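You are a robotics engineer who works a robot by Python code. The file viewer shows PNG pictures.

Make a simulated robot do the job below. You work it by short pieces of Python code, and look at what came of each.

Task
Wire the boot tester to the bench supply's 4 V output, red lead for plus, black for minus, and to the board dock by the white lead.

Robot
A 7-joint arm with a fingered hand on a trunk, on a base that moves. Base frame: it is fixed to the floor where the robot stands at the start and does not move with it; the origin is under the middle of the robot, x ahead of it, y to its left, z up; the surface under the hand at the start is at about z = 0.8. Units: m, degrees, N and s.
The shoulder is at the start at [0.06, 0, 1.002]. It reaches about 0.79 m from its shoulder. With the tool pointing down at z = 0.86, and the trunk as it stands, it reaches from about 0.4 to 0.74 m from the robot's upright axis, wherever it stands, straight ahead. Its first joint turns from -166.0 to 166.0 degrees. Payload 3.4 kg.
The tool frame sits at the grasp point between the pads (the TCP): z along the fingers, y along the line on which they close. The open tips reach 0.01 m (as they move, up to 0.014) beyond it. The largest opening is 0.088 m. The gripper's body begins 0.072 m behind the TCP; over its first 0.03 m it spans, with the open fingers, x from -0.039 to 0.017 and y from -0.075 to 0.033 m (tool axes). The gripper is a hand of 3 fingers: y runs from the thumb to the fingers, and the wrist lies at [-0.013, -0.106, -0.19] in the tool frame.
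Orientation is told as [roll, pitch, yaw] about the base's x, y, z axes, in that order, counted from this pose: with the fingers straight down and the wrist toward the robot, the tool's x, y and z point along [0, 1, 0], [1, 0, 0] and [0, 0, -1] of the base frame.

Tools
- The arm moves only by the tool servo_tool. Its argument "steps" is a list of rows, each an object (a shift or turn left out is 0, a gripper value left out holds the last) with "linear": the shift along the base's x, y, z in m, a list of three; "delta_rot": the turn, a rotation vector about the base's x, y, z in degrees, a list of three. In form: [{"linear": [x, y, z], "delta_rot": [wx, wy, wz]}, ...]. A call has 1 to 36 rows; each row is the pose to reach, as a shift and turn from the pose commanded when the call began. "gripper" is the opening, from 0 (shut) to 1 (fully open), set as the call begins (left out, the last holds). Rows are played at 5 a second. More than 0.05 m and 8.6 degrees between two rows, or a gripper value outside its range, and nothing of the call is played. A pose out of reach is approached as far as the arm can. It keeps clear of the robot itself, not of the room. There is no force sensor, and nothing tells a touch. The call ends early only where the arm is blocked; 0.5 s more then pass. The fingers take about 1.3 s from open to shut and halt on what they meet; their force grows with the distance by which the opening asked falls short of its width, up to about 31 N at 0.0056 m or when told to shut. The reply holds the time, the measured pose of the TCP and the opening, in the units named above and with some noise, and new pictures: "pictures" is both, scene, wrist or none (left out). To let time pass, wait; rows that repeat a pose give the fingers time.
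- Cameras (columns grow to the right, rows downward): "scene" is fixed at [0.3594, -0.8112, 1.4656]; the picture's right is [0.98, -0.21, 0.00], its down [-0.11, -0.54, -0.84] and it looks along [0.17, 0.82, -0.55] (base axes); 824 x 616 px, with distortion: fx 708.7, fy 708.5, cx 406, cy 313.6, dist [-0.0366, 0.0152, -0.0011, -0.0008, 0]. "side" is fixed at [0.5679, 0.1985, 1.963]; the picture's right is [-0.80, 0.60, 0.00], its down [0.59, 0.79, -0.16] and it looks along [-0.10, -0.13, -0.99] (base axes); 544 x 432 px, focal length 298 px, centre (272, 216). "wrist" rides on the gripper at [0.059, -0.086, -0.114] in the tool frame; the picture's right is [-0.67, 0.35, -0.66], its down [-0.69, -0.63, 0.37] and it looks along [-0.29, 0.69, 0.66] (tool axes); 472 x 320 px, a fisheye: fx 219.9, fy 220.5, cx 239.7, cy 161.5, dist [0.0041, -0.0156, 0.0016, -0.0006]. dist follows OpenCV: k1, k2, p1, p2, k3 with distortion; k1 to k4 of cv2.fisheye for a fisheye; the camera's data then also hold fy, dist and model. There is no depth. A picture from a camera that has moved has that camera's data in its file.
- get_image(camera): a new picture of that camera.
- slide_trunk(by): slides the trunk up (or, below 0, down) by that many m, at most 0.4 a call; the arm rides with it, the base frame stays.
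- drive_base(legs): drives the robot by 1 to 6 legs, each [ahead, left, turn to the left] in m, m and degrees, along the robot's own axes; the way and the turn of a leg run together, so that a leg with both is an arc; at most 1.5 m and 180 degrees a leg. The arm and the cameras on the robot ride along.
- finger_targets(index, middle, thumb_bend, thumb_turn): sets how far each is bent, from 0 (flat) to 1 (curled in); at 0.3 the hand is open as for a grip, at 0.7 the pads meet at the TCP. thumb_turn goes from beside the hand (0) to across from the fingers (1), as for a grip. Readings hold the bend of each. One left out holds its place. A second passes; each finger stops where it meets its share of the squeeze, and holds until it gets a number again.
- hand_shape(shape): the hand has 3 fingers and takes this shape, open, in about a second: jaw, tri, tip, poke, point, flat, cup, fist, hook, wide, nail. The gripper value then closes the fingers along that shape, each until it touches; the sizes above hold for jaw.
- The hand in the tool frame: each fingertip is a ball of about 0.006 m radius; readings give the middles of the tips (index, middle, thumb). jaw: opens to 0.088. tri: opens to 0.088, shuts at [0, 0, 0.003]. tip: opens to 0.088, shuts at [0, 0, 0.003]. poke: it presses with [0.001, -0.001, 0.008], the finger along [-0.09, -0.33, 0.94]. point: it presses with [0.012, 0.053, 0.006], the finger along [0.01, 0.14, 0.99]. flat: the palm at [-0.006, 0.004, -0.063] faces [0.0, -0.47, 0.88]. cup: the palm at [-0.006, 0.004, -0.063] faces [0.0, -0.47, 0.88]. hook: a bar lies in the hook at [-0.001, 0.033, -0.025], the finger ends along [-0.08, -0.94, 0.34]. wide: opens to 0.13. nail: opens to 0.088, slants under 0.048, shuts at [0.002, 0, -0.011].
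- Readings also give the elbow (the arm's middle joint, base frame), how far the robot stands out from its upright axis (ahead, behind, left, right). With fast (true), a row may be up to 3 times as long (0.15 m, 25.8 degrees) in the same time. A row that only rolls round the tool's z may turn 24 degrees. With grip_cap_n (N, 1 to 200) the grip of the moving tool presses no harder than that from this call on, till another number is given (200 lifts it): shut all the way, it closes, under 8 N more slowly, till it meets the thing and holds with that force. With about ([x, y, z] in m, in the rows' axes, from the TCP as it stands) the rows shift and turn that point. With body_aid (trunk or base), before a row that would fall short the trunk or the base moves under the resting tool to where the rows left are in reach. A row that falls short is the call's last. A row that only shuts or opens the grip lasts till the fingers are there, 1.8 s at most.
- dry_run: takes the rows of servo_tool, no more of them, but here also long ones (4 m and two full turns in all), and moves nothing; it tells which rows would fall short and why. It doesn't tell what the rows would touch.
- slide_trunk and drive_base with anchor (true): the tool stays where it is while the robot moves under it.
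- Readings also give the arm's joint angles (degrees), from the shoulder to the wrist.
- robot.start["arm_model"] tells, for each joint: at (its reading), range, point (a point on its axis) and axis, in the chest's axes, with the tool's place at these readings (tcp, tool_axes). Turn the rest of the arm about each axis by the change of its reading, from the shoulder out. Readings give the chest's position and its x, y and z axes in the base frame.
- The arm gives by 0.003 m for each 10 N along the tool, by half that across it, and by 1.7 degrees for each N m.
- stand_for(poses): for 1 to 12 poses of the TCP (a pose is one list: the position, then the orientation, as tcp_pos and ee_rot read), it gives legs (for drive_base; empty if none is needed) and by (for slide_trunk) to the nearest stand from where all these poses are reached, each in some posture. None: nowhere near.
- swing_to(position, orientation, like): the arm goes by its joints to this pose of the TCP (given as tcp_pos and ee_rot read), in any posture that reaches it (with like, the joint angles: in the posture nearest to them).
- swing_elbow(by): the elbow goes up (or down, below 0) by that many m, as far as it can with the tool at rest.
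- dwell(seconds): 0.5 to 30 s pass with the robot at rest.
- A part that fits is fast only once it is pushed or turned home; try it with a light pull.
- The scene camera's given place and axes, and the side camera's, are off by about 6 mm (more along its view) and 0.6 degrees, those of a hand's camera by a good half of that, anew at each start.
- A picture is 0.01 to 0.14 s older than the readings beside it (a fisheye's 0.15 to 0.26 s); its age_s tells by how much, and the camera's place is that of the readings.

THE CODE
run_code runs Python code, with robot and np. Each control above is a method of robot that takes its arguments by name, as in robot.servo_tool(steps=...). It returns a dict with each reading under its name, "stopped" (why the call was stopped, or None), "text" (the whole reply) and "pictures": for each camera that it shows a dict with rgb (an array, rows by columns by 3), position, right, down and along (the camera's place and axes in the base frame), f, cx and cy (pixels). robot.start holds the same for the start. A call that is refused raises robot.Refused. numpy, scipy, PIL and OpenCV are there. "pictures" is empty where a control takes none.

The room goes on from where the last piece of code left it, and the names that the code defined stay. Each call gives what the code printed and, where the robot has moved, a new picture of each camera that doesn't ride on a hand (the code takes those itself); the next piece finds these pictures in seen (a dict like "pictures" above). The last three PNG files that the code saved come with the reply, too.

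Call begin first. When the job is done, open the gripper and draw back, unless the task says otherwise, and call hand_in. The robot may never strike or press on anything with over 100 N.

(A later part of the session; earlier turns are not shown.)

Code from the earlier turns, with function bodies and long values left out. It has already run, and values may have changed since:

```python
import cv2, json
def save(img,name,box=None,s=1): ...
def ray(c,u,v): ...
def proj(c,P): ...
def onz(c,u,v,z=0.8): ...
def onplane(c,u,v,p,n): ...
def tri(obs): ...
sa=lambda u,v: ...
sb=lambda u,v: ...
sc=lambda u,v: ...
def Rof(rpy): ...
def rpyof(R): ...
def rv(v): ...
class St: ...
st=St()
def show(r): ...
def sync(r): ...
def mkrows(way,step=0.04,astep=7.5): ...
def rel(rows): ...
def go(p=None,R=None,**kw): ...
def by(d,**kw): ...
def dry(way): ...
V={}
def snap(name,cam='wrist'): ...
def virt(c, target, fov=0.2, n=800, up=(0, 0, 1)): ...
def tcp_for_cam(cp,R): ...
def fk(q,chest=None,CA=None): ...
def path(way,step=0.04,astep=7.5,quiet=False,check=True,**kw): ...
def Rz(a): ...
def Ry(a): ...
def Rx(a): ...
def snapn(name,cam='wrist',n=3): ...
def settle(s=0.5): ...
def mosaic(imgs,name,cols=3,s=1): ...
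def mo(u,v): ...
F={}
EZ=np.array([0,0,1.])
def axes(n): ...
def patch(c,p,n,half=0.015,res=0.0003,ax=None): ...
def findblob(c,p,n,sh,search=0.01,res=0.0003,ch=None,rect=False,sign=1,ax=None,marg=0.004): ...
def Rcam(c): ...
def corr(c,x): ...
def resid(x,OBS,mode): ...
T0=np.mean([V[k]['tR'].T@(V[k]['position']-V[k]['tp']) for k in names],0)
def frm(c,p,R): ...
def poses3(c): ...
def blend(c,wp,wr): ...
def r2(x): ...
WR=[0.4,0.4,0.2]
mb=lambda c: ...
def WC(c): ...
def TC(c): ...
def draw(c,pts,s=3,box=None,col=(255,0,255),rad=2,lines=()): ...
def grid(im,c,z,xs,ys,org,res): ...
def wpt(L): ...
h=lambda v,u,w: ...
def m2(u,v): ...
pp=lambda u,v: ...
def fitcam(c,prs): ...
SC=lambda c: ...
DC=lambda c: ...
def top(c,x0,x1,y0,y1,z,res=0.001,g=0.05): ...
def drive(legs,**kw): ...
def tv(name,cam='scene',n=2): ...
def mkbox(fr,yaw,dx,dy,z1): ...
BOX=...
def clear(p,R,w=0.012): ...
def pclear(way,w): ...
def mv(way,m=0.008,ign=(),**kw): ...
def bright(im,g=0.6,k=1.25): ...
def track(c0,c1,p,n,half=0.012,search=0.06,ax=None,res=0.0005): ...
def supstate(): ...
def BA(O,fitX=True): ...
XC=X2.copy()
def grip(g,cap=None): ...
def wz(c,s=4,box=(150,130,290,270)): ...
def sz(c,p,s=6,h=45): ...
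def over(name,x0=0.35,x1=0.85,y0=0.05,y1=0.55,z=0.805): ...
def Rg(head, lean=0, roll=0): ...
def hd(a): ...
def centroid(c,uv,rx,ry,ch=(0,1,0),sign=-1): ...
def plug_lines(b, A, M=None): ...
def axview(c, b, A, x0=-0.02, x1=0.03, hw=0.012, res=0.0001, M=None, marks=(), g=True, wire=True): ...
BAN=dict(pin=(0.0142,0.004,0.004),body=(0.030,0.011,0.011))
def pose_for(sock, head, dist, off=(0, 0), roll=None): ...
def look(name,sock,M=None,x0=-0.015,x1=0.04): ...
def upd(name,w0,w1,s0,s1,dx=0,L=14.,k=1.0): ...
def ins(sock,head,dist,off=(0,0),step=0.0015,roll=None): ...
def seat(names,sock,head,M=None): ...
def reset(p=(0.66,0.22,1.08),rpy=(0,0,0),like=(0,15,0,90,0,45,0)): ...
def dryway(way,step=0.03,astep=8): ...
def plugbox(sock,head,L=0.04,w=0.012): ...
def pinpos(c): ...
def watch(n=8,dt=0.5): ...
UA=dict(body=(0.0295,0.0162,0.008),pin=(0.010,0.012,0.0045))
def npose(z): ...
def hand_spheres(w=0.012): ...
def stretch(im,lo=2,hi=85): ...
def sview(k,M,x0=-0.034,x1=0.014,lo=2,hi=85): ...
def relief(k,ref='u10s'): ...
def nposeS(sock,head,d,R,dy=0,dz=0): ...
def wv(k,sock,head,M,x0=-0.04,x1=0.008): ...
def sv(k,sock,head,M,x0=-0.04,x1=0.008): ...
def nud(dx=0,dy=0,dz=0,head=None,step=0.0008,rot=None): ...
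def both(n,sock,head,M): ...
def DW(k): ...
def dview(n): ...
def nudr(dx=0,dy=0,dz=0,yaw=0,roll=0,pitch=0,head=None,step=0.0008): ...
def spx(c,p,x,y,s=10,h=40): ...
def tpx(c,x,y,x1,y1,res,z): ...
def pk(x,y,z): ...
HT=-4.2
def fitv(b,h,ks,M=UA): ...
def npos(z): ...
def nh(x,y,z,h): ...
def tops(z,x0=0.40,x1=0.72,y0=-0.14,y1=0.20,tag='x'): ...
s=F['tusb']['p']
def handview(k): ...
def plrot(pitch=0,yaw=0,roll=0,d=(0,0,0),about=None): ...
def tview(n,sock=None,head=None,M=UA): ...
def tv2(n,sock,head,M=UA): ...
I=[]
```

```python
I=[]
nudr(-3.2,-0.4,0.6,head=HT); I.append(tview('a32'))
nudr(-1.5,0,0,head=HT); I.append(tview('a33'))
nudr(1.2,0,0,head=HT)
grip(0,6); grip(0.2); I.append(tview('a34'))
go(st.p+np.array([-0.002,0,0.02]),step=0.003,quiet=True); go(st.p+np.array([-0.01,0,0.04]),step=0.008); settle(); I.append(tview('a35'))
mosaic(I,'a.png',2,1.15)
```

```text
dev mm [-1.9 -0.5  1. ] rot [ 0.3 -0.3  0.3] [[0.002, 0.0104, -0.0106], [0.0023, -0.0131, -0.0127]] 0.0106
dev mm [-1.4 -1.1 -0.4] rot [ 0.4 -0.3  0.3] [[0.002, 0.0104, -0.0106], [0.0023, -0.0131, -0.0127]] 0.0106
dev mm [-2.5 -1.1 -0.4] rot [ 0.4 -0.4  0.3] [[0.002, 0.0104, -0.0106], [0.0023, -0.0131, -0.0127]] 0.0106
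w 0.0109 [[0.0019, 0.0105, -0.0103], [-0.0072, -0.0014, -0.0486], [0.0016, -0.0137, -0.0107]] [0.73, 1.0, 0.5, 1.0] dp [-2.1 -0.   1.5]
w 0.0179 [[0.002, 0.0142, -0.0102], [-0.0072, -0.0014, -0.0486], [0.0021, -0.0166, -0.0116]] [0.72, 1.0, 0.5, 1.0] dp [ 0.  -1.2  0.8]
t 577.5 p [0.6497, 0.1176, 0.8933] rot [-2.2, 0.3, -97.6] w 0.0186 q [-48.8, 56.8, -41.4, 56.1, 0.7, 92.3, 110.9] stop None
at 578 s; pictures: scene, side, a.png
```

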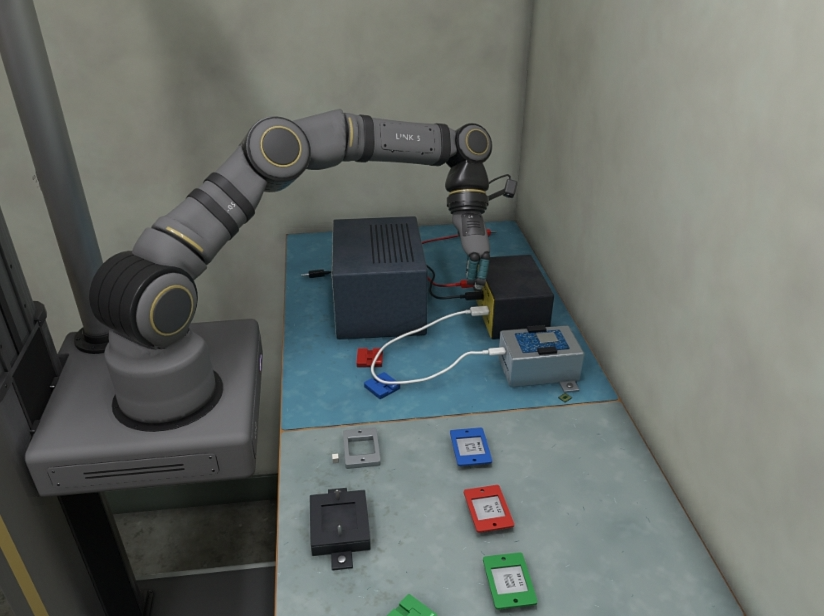

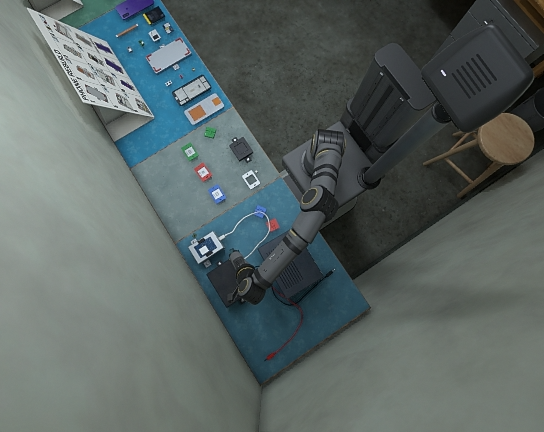

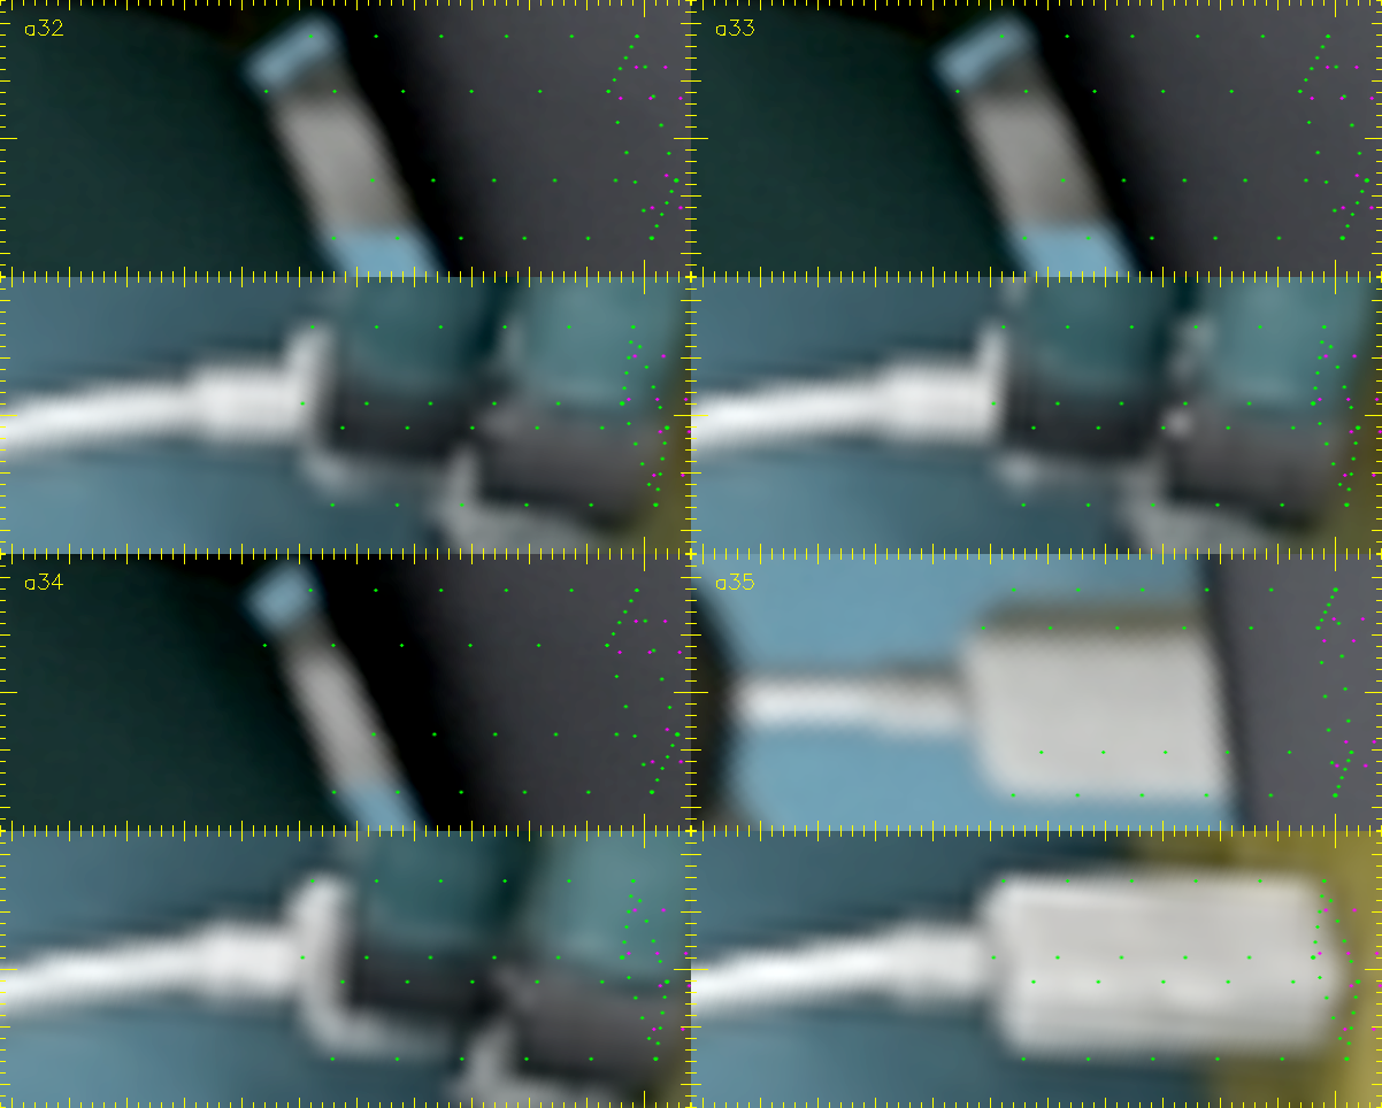

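```python
Rt=Rg(-4.2,0)
def overview(name,sock,head,h=0.128,dy=0.0,R=None):
    R=Rg(head,0) if R is None else R
    cam=np.array(sock)+Rz(head)@np.array([-0.004,dy,h-0.006]); p=cam-R@T0
    mv([(np.r_[st.p[:2],max(st.p[2],p[2]+0.03)],st.R),(p+[0,0,0.03],R),(p,R)],step=0.015); settle(); snapn(name,'wrist',6)
    print(Rz(head).T@(np.array(WC(name)['position'])-sock))
overview('g3',s,HT)
Rn=Rg(-7,3); pn=nposeS(s,HT,0.0375,Rn,dy=0.0003,dz=0.0)
print(clear(pn,Rn,0.018))
mv([(st.p+[0,0,0.03],st.R),(pn+[0,0,0.05],Rn),(pn+[0,0,0.02],Rn)],step=0.015)
go(pn,Rn,step=0.004); settle(); grip(0,8)
I=[tview('a36')]
nudr(2,1.0,-0.3,head=HT); nudr(2,0,0,head=HT); I.append(tview('a37'))
mosaic(I,'a.png',2,1.15)
save(axview(WC('g3'),s,Rz(HT),-0.045,0.008,0.014,res=0.00005,M=UA,g=False)[0],'b.png')
```

```text
t 580.5 p [0.6077, 0.0355, 0.8518] rot [0.1, 0.0, -94.2] w 0.0186 q [-56.0, 43.9, -45.6, 91.1, -5.9, 67.0, 109.8] stop None
[-0.0077  0.0019  0.1286]
{'supply': np.float64(0.012528559770385202), 'tester': np.float64(0.024756303360306015), 'dock': np.float64(0.040600377026906886), 'redT': np.float64(0.03683660860830069), 'blkT': np.float64(-0.002148188498650664), 'usbC': np.float64(0.05551226483699031), 'table': np.float64(0.035192975329509935), 'wallL': np.float64(0.24663256498616687), 'wallB': np.float64(0.11137973927906633)}
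Traceback (most recent call last):
  File "code136", line 10, in <module>
    mv([(st.p+[0,0,0.03],st.R),(pn+[0,0,0.05],Rn),(pn+[0,0,0.02],Rn)],step=0.015)
    ~~^^^^^^^^^^^^^^^^^^^^^^^^^^^^^^^^^^^^^^^^^^^^^^^^^^^^^^^^^^^^^^^^^^^^^^^^^^^
  File "code17", line 34, in mv
    if bad: raise RuntimeError('CLEAR '+str(bad))
            ^^^^^^^^^^^^^^^^^^^^^^^^^^^^^^^^^^^^^
RuntimeError: CLEAR {'blkT': 0.0077}
at 581 s; pictures: scene, side
```

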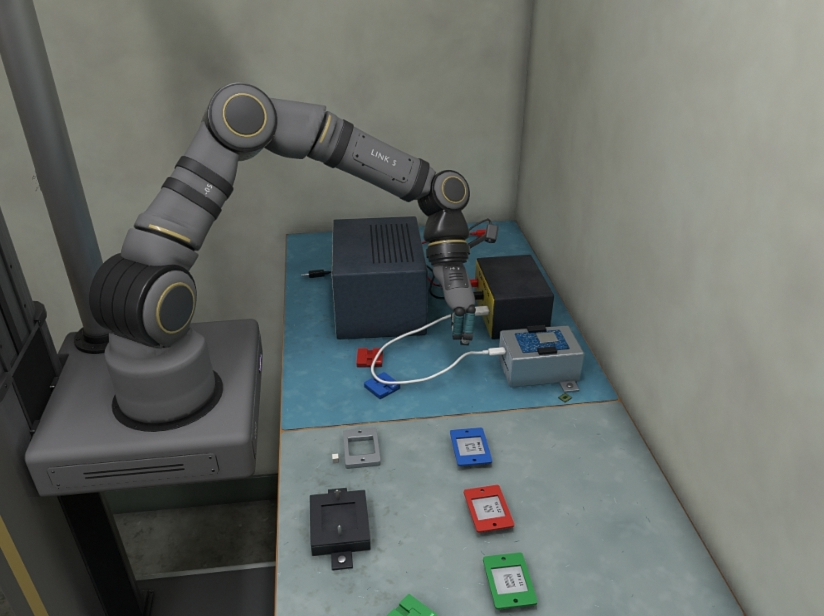

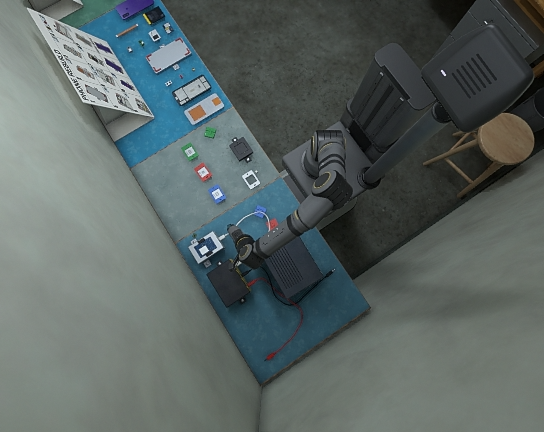

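```python
grip(0.13)
mv([(st.p+[0,0,0.03],st.R),(pn+[0,0,0.05],Rn),(pn+[0,0,0.02],Rn)],step=0.015,m=0.005)
go(pn,Rn,step=0.004); settle(); grip(0,8)
I=[tview('a36')]
nudr(2,1.0,-0.3,head=HT); nudr(2,0,0,head=HT); I.append(tview('a37'))
mosaic(I,'a.png',2,1.15)
save(axview(WC('g3'),s,Rz(HT),-0.045,0.008,0.014,res=0.00005,M=UA,g=False)[0],'b.png')
```

```text
w 0.011 [[0.0014, 0.0125, -0.0096], [-0.0074, -0.0029, -0.0406], [0.0027, -0.0134, -0.0108]] [0.73, 0.93, 0.5, 1.0] dp [-0.9 -0.1  0.3]
t 585.3 p [0.6394, 0.1216, 0.8524] rot [3.2, 0.3, -96.9] w 0.011 q [-55.3, 54.5, -41.6, 70.1, -0.9, 79.4, 117.8] stop None
t 586.6 p [0.6389, 0.1201, 0.8308] rot [3.2, 0.3, -96.9] w 0.011 q [-54.8, 56.5, -40.9, 70.5, -0.2, 77.3, 118.8] stop None
w 0.0016 [[0.0035, 0.005, -0.0102], [-0.0064, -0.0033, -0.048], [0.0023, -0.0077, -0.0126]] [0.75, 1.0, 0.51, 1.0] dp [-0.9 -1.2 -1. ]
dev mm [-0.9 -1.3  0.1] rot [ 0.3 -0.2 -0. ] [[0.0035, 0.005, -0.0102], [0.0023, -0.0077, -0.0126]] 0.0015
dev mm [-2.7 -1.2  0.3] rot [ 0.4 -0.  -0.1] [[0.0035, 0.005, -0.0102], [0.0023, -0.0077, -0.0126]] 0.0015
at 592 s; pictures: scene, side, a.png, b.png
```

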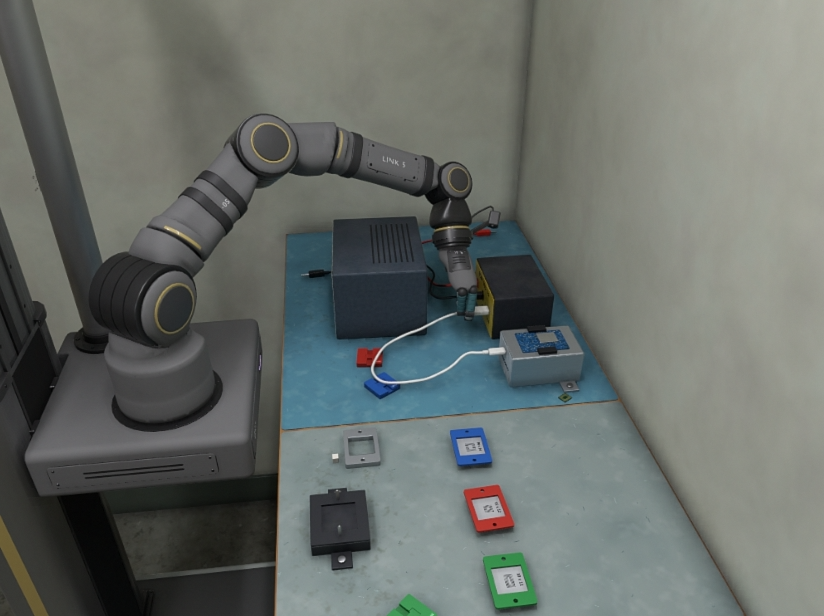

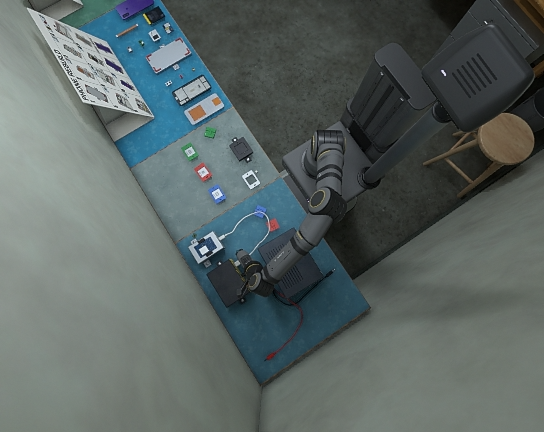

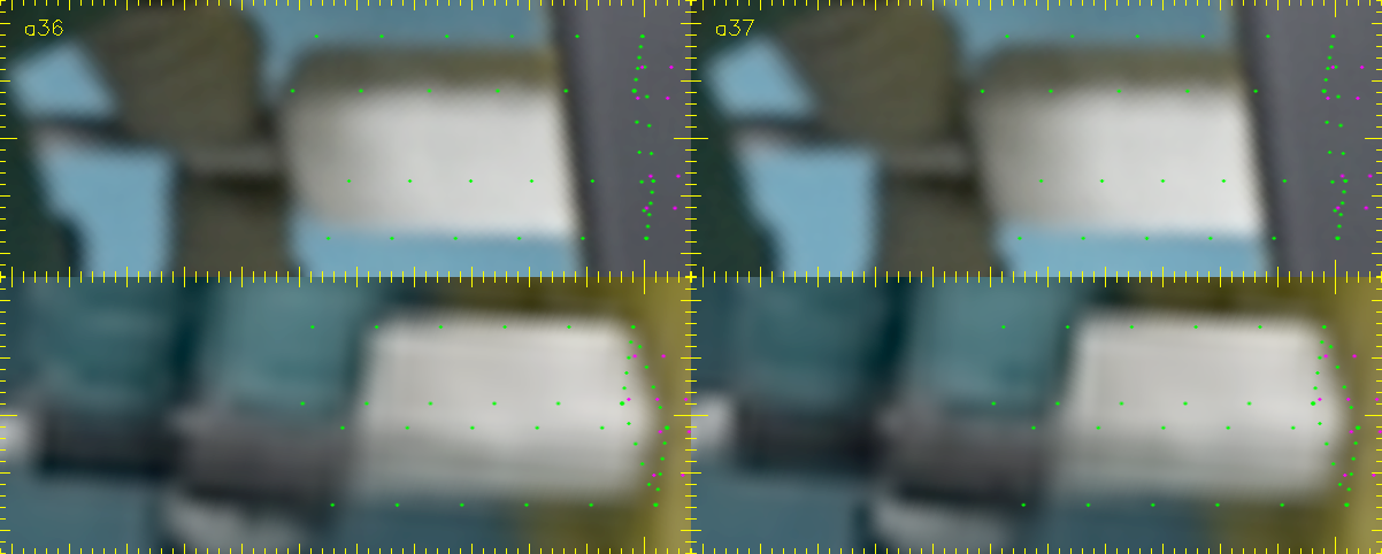

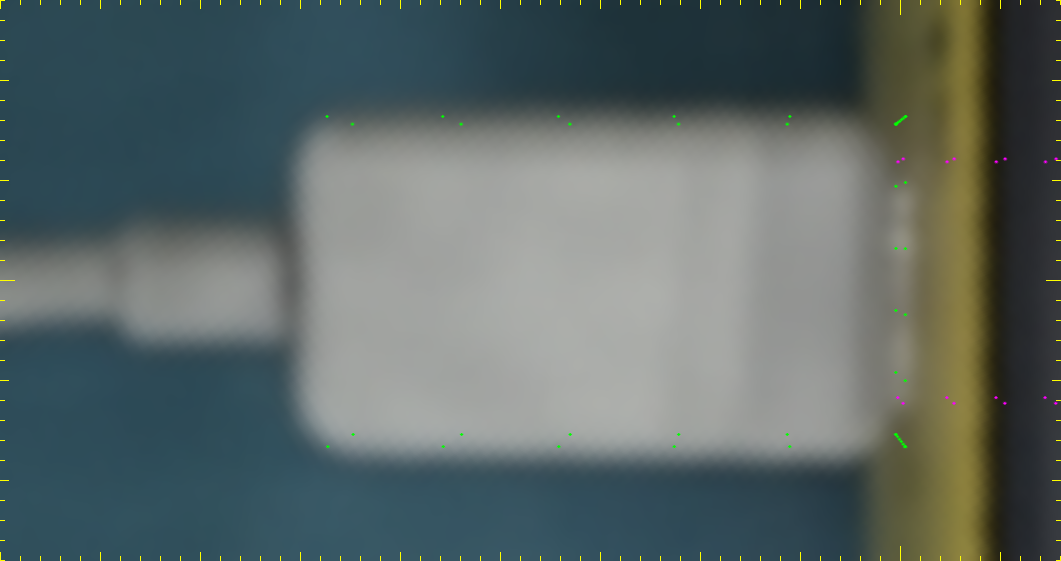

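```python
nudr(2,0,0,head=HT); nudr(1,-0.8,-0.5,head=HT); nudr(0.8,0.6,0.8,head=HT)
nudr(-7.5,0,-0.3,head=HT,step=0.002); grip(0.13)
go(st.p+np.array([-0.002,0,0.045]),step=0.006,quiet=True)
overview('g4',s,HT)
save(np.vstack([axview(WC(k),s,Rz(HT),-0.045,0.008,0.011,res=0.00005,M=UA,g=False)[0] for k in ['g3','g4']]),'b.png')
BOX['usbA']=dict(o=s+Rz(HT)@np.array([-0.040,-0.0085,-0.0045]),R=Rz(HT),s=np.array([0.040,0.017,0.009]))
```

```text
dev mm [-4.1  0.3 -0.4] rot [ 0.1 -0.  -0.2] [[0.0035, 0.005, -0.0102], [0.0011, -0.0073, -0.0119]] 0.0013
dev mm [-4.8  1.  -0.4] rot [ 0.1 -0.  -0.2] [[0.0035, 0.005, -0.0102], [-0.0001, -0.0068, -0.0117]] 0.0013
dev mm [-5.5  0.3 -1. ] rot [ 0.1 -0.  -0.2] [[0.0035, 0.005, -0.0102], [-0.0001, -0.0068, -0.0117]] 0.0013
dev mm [-1.2 -0.5 -1.3] rot [ 0.2 -0.2 -0. ] [[0.0035, 0.005, -0.0102], [0.0023, -0.0072, -0.0122]] 0.0013
w 0.011 [[0.0029, 0.0123, -0.0089], [-0.0069, -0.0032, -0.0402], [0.0019, -0.0121, -0.0119]] [0.73, 0.93, 0.5, 1.0] dp [-2.2 -0.2  0.6]
t 602.9 p [0.6083, 0.0352, 0.8528] rot [0.2, 0.3, -94.1] w 0.011 q [-57.0, 44.1, -47.0, 91.5, -4.8, 66.7, 108.9] stop None
[-0.0081  0.0015  0.1293]
at 603 s; pictures: scene, side, b.png
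```

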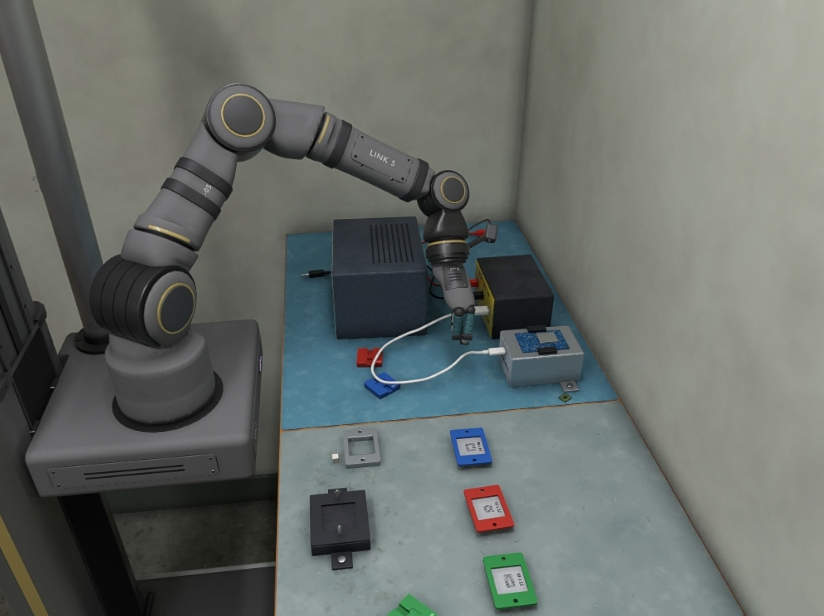

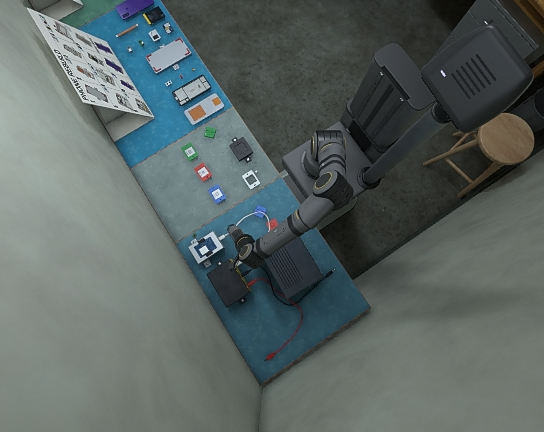

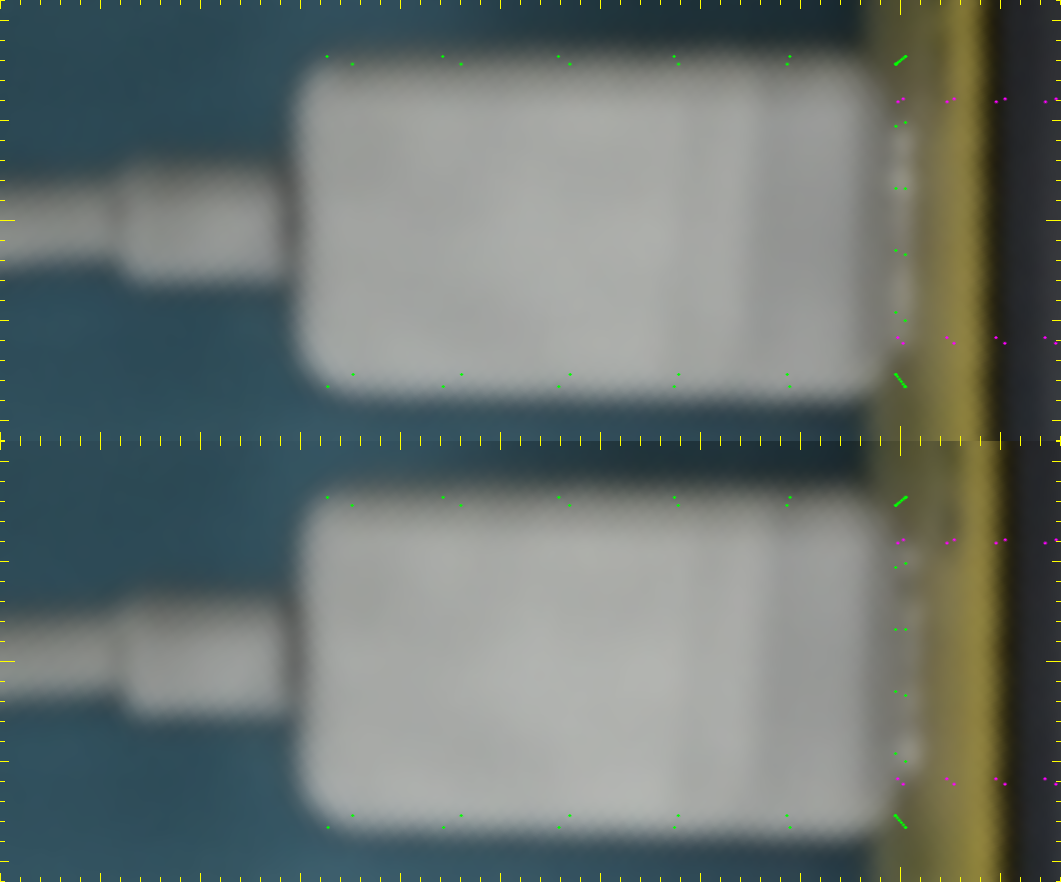

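```python
mid=(F['tr']['p']+F['tk']['p'])/2
overview('g5',mid,HT,h=0.165)
save(np.vstack([axview(WC('g5'),F[k]['p'],Rz(HT),-0.045,0.008,0.011,res=0.00006,M=BAN)[0] for k in ['tr','tk']]),'b.png')
save(bright(V['g5']['rgb']),'a.png',None,2)
```

```text
t 606.3 p [0.612, 0.1044, 0.8896] rot [0.0, 0.1, -94.1] w 0.011 q [-59.8, 45.7, -45.2, 79.1, -3.6, 79.7, 112.1] stop None
[-0.0081  0.0023  0.1661]
at 607 s; pictures: scene, side, b.png, a.png
```

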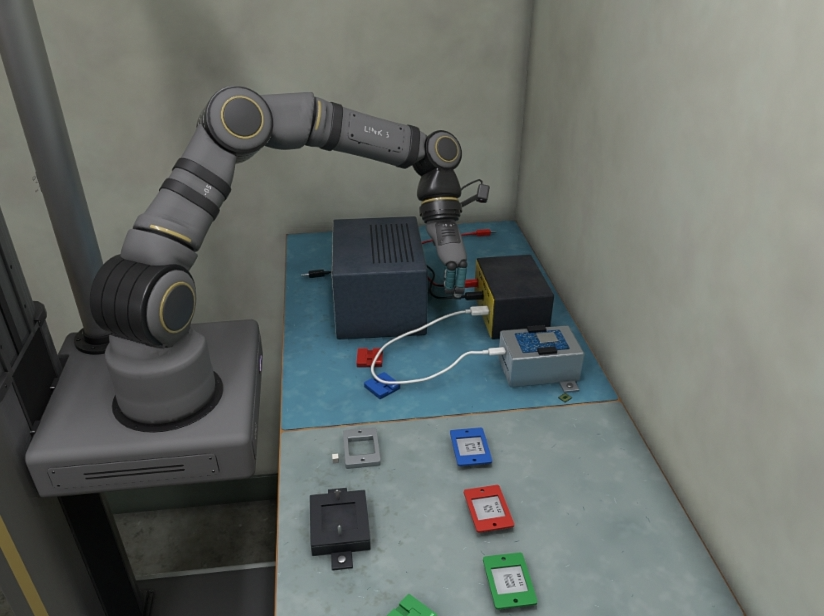

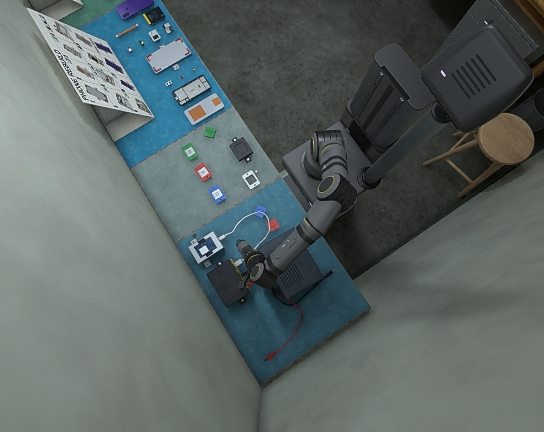

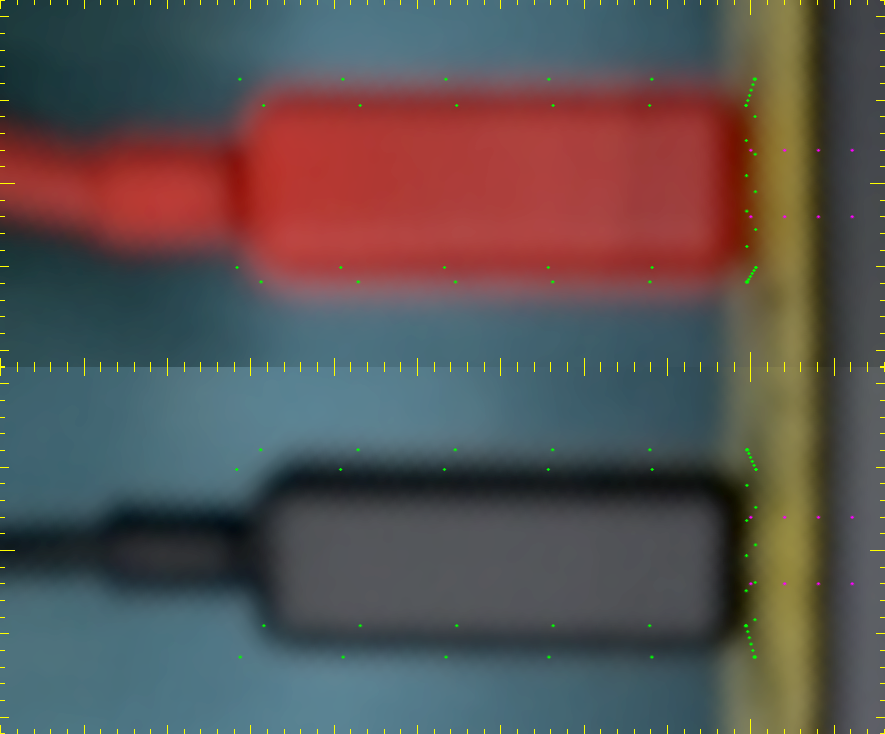

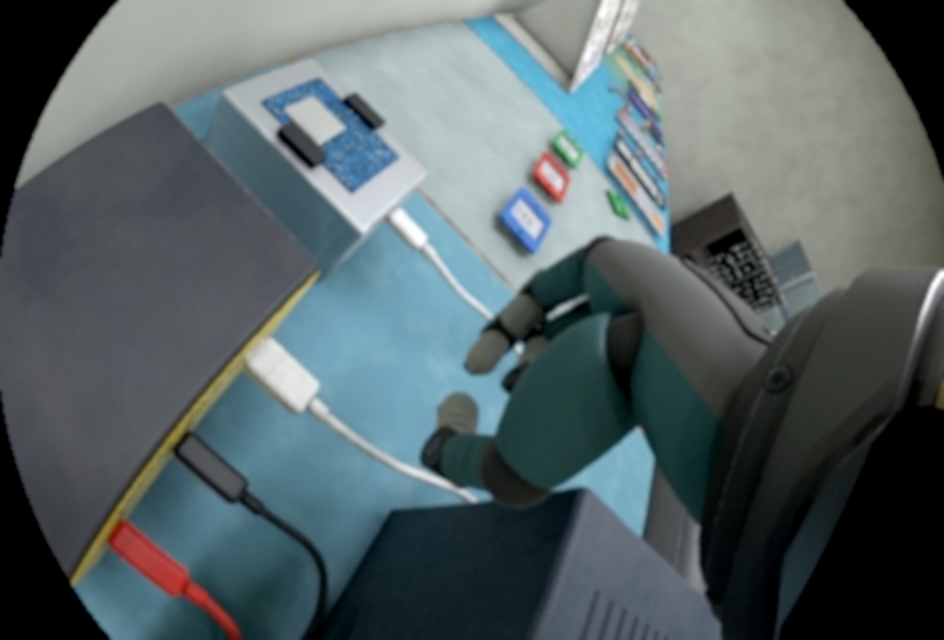

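```python
mv([([0.60,0.08,1.0],Rg(-4)),([0.60,0.02,1.05],Rg(40))],step=0.03)
st.r=robot.hand_shape(shape='tri'); grip(0.35)
drive([[0.004,0.21,0]]); print(st.p,st.r['text'][-900:])
```

```text
t 609.4 p [0.5981, 0.0182, 1.0503] rot [0.0, 0.1, -50.0] w 0.011 q [-68.4, 3.5, -51.1, 97.6, -33.0, 66.2, 73.9] stop None
w 0.0314 [[0.0066, 0.021, 0.0027], [-0.0071, 0.0211, 0.0025], [-0.0002, -0.022, 0.0012]] [0.56, 0.57, 0.55, 1.0] dp [-2.1 -2.1  0.4]
None [0.1369, 0.2109, -3.5] [0.1353, 0.2084, 0.9991] [0.9979, -0.064, 0.0005] [0.6152, 0.2272, 1.0502] [0.1, 0.1, -50.0]
[0.6163 0.2283 1.0497] time_s: 615.4
tcp_pos: [0.6163, 0.2283, 1.0497]
ee_rot: [0.0, 0.1, -50.0]
gripper_width: 0.0314
shape: tri
bend: [0.56, 0.57, 0.55, 1.0]
fingertips: [[0.0066, 0.021, 0.0027], [-0.0071, 0.0211, 0.0025], [-0.0002, -0.022, 0.0012]]
joint angles: [-68.4, 3.5, -51.0, 97.6, -33.0, 66.3, 74.0]
elbow: [0.2362, 0.2297, 1.2594]
trunk travel left (down, up): [-0.474, 0.116]
robot x, y, heading: [0.137, 0.2108, -3.5]
stands out: [0.519, 0.273, 0.28, 0.279]
chest position: [0.1355, 0.2089, 0.9991]
chest axes: [[0.998, -0.064, 0.0004], [0.064, 0.998, -0.0007], [-0.0004, 0.0007, 1.0]]
at 615 s; pictures: scene, side
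```

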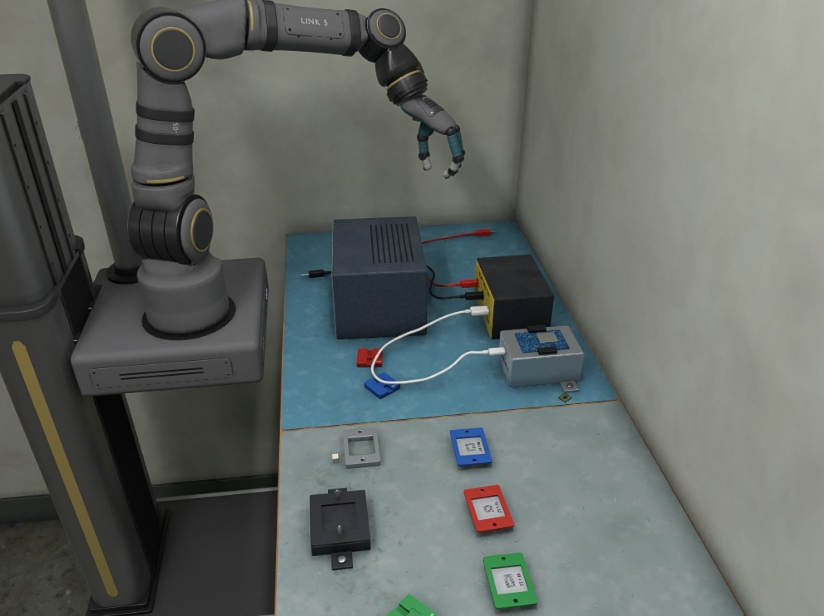

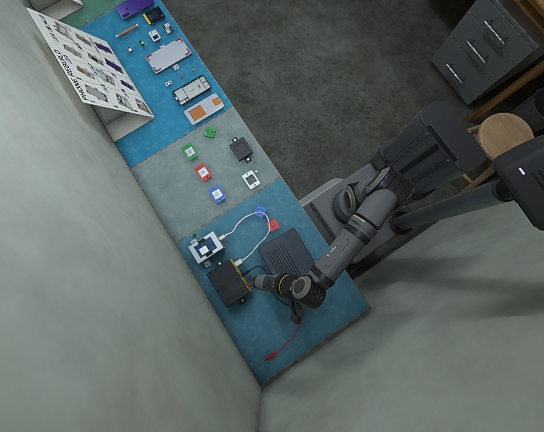

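```python
mv([([0.66,0.23,1.03],Rg(90)),([0.72,0.23,0.97],Rg(90))],step=0.03); settle(); snapn('l1','wrist',5)
mv([([0.72,0.36,0.93],Rg(90))],step=0.03); settle(); snapn('l2','wrist',5)
d=tv('l2d','side',5)
save(bright(V['l1']['rgb']),'a.png',None,2)
save(np.hstack([bright(top(WC('l1'),0.54,0.82,0.10,0.52,0.803,res=0.0006,g=0.02)),bright(top(WC('l2'),0.54,0.82,0.10,0.52,0.803,res=0.0006,g=0.02))]),'b.png')
save(bright(V['l2']['rgb']),'c.png',None,2)
```

```text
t 617.9 p [0.7197, 0.2293, 0.9707] rot [-0.3, 0.0, 0.0] w 0.0312 q [-39.6, 23.6, -43.0, 91.8, 27.1, 35.1, -16.7] stop None
t 619.9 p [0.7189, 0.3595, 0.929] rot [-0.4, -0.1, 0.0] w 0.0312 q [-57.1, 33.8, -46.8, 88.8, 23.2, 31.7, 3.7] stop None
at 620 s; pictures: scene, side, a.png, b.png, c.png
```

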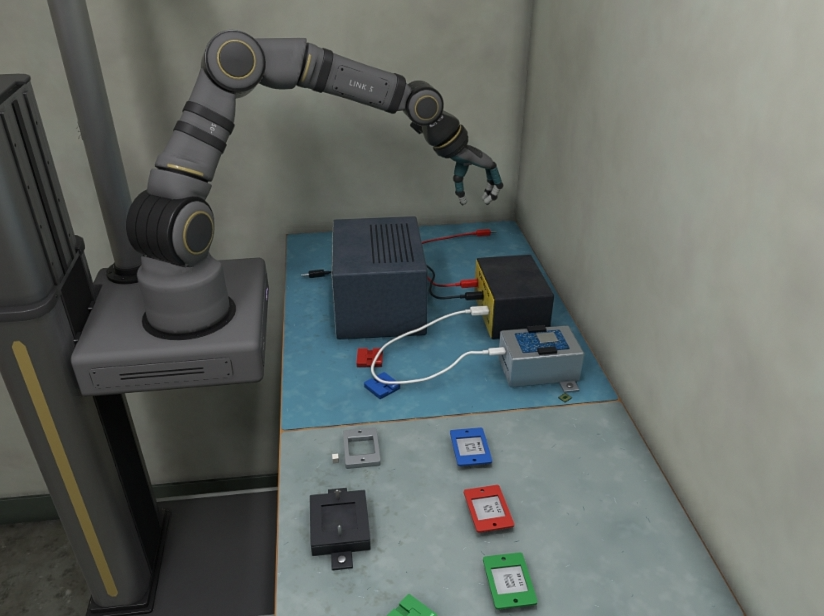

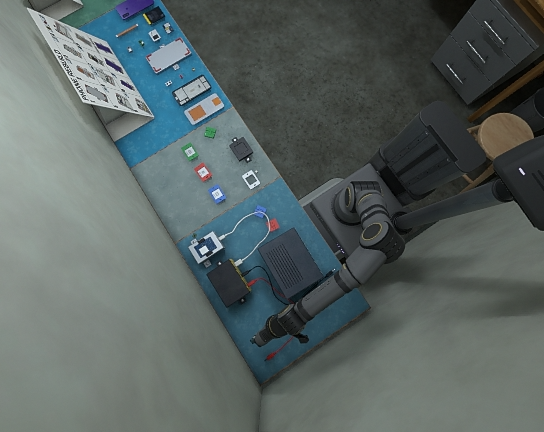

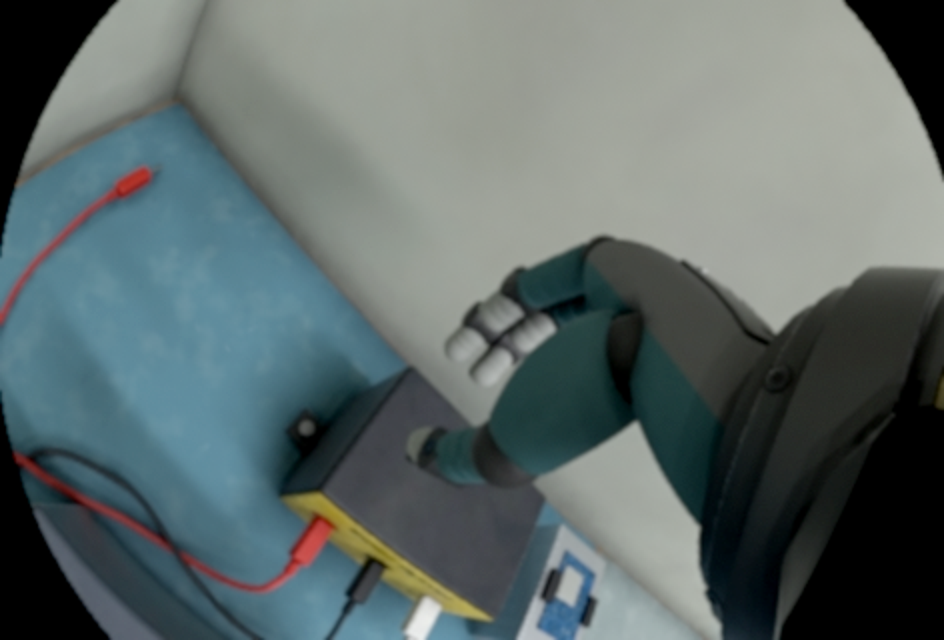

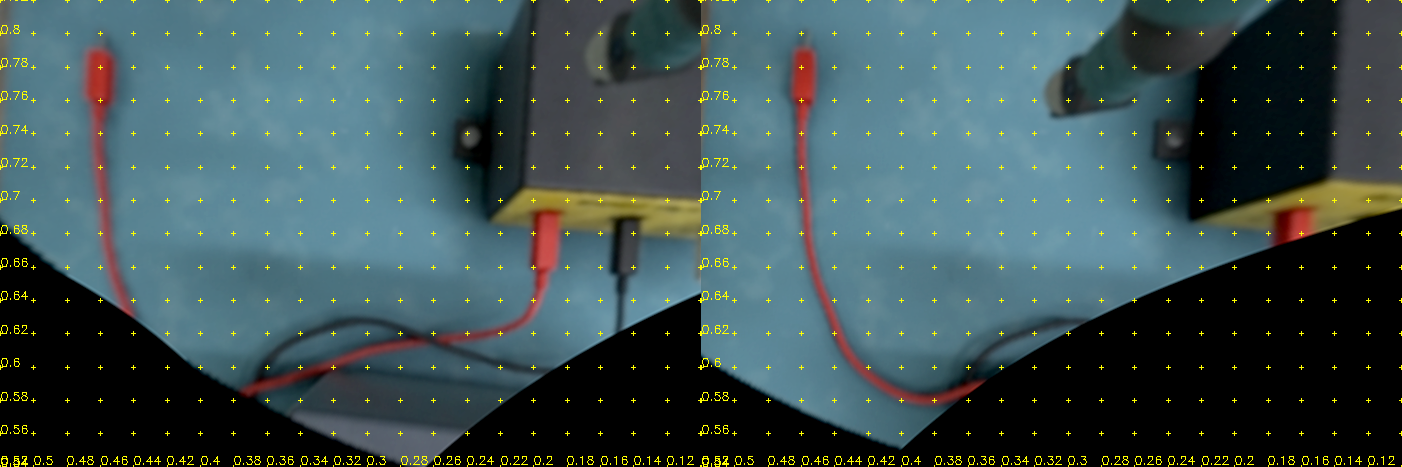

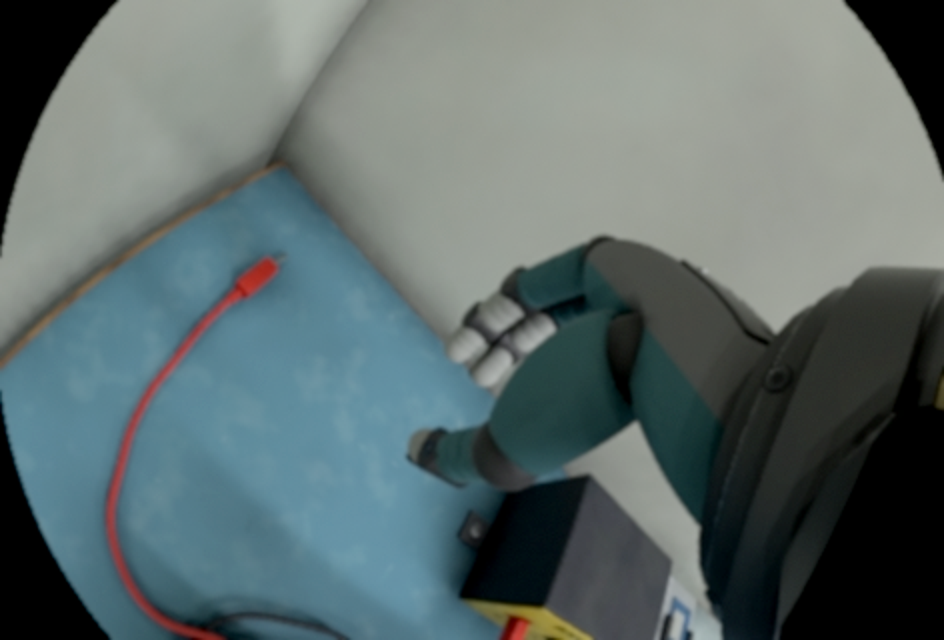

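```python
print(F.keys()); print({k:np.round(v['p'],4) for k,v in F.items()})
s0=np.array([0.507,0.237,0.86]); L=[]
for k,c in V.items():
    if 'tp' not in c or c['rgb'].shape[1]!=472: continue
    w=WC(k); d=np.array(w['position'])-s0; uv=proj(w,s0)[0]
    if d[0]<-0.1 and 5<uv[0]<467 and 5<uv[1]<315 and -d@np.array(w['along'])>0: L.append((round(float(np.linalg.norm(d)**2/-d[0]),3),k,d.round(3)))
L.sort(key=lambda t:t[0]); print(L[:8])
ims=[]
for l in L[:4]:
    im=np.ascontiguousarray(bright(patch(WC(l[1]),s0,None,(0.11,0.07),0.00033,ax=(-Rz(-4.8)[:,1],-EZ))))
    cv2.putText(im,l[1],(3,15),0,0.5,(255,0,255),1); ims.append(im)
mosaic(ims,'a.png',2); supstate()
```

```text
dict_keys(['chip', 'dock', 'tusb', 's4r', 's4k', 's12r', 's12k', 'bh1', 'bh2', 'fh1', 'fh2', 'tr', 'tk'])
{'chip': array([ 0.7169, -0.0702,  0.802 ]), 'dock': array([0.6701, 0.004 , 0.8426]), 'tusb': array([0.6779, 0.1171, 0.8428]), 's4r': array([0.5047, 0.2054, 0.8424]), 's4k': array([0.5007, 0.1635, 0.8422]), 's12r': array([0.5145, 0.3072, 0.8418]), 's12k': array([0.5104, 0.2651, 0.8421]), 'bh1': array([ 0.576 , -0.1251,  0.8127]), 'bh2': array([ 0.574 , -0.1789,  0.8042]), 'fh1': array([ 0.4333, -0.0917,  0.809 ]), 'fh2': array([ 0.4293, -0.1457,  0.8085]), 'tr': array([0.6845, 0.2057, 0.8424]), 'tk': array([0.6815, 0.1639, 0.8428])}
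[(0.379, 'v3', array([-0.181, -0.102,  0.16 ])), (0.379, 'k0', array([-0.181, -0.102,  0.16 ])), (0.524, 'k1', array([-0.164, -0.078,  0.23 ])), (0.652, 'k2', array([-0.104, -0.177,  0.16 ]))]
FR (array([-0.0713,  0.0057,  0.    ]), 0.9895219206809998) FL (array([-0.0654,  0.0033, -0.    ]), 0.9740973711013794) BR (array([-0.0716,  0.0002, -0.    ]), 0.9550716280937195)
at 620 s; pictures: a.png
```

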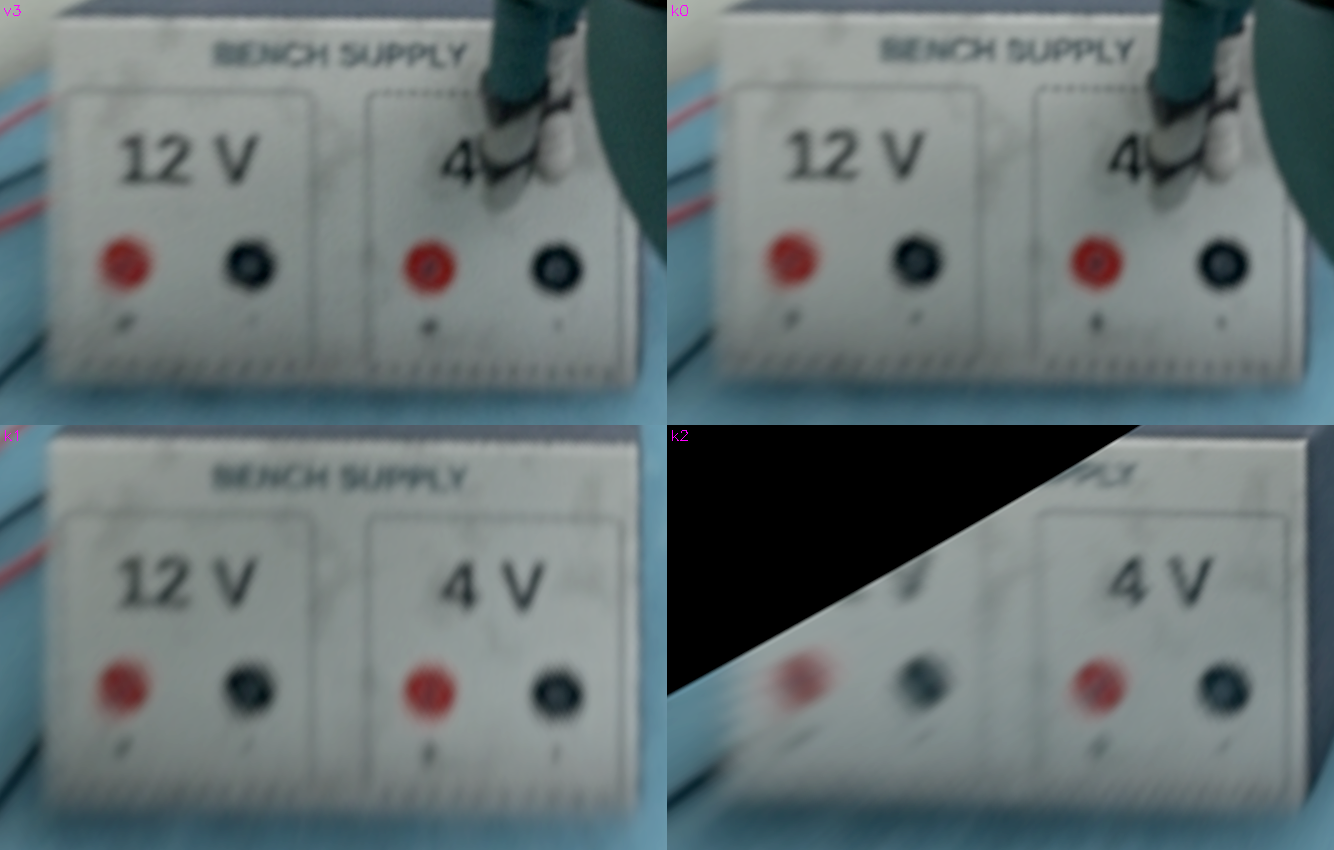

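```python
mv([([0.68,0.27,1.02],Rg(90)),([0.62,0.22,1.05],Rg(30))],step=0.03)
st.r=robot.hand_shape(shape='fist'); settle(); print(st.r['fingertips'])
drive([[-0.2,0,0]]); print(st.p)
HS=-6.3; fc=BOX['supply']['o']+BOX['supply']['R']@np.array([0,0.096,0.066]); print(fc)
Rf=Rg(HS,20); ct=np.array([0.016,0.028,-0.022])
def fpos(d): return fc-hd(HS)*d-Rf@ct
way=[(np.r_[fpos(0.04)[:2],1.0],Rf),(fpos(0.04),Rf)]
print(dryway(way+[(fpos(-0.04),Rf)])); print(pclear(way,0.0))
```

```text
t 623.5 p [0.6192, 0.2197, 1.0505] rot [0.3, 0.0, -60.1] w 0.0312 q [-86.6, 26.9, -86.9, 93.1, -5.3, 65.8, 62.7] stop None
[[0.0035, -0.0036, -0.0472], [-0.0081, -0.006, -0.0481], [0.0174, 0.0149, -0.0155]]
None [-0.0666, 0.2187, -3.5] [-0.0639, 0.2223, 1.0004] [0.9979, -0.064, -0.0003] [0.4211, 0.2326, 1.05] [0.2, 0.0, -60.1]
[0.4204 0.2327 1.0499]
[0.4385 0.2391 0.866 ]
every row is in reach {'supply': -0.018, 'tester': 0.2015, 'dock': 0.2635, 'redT': 0.1632, 'blkT': 0.1695, 'usbC': 0.2583, 'usbA': 0.1842, 'table': 0.0275, 'wallL': 0.109, 'wallB': 0.3267}
None
{'supply': 0.0343, 'tester': 0.2816, 'dock': 0.3324, 'redT': 0.2434, 'blkT': 0.2486, 'usbC': 0.3201, 'usbA': 0.2598, 'table': 0.0275, 'wallL': 0.109, 'wallB': 0.3856}
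at 628 s; pictures: scene, side
```

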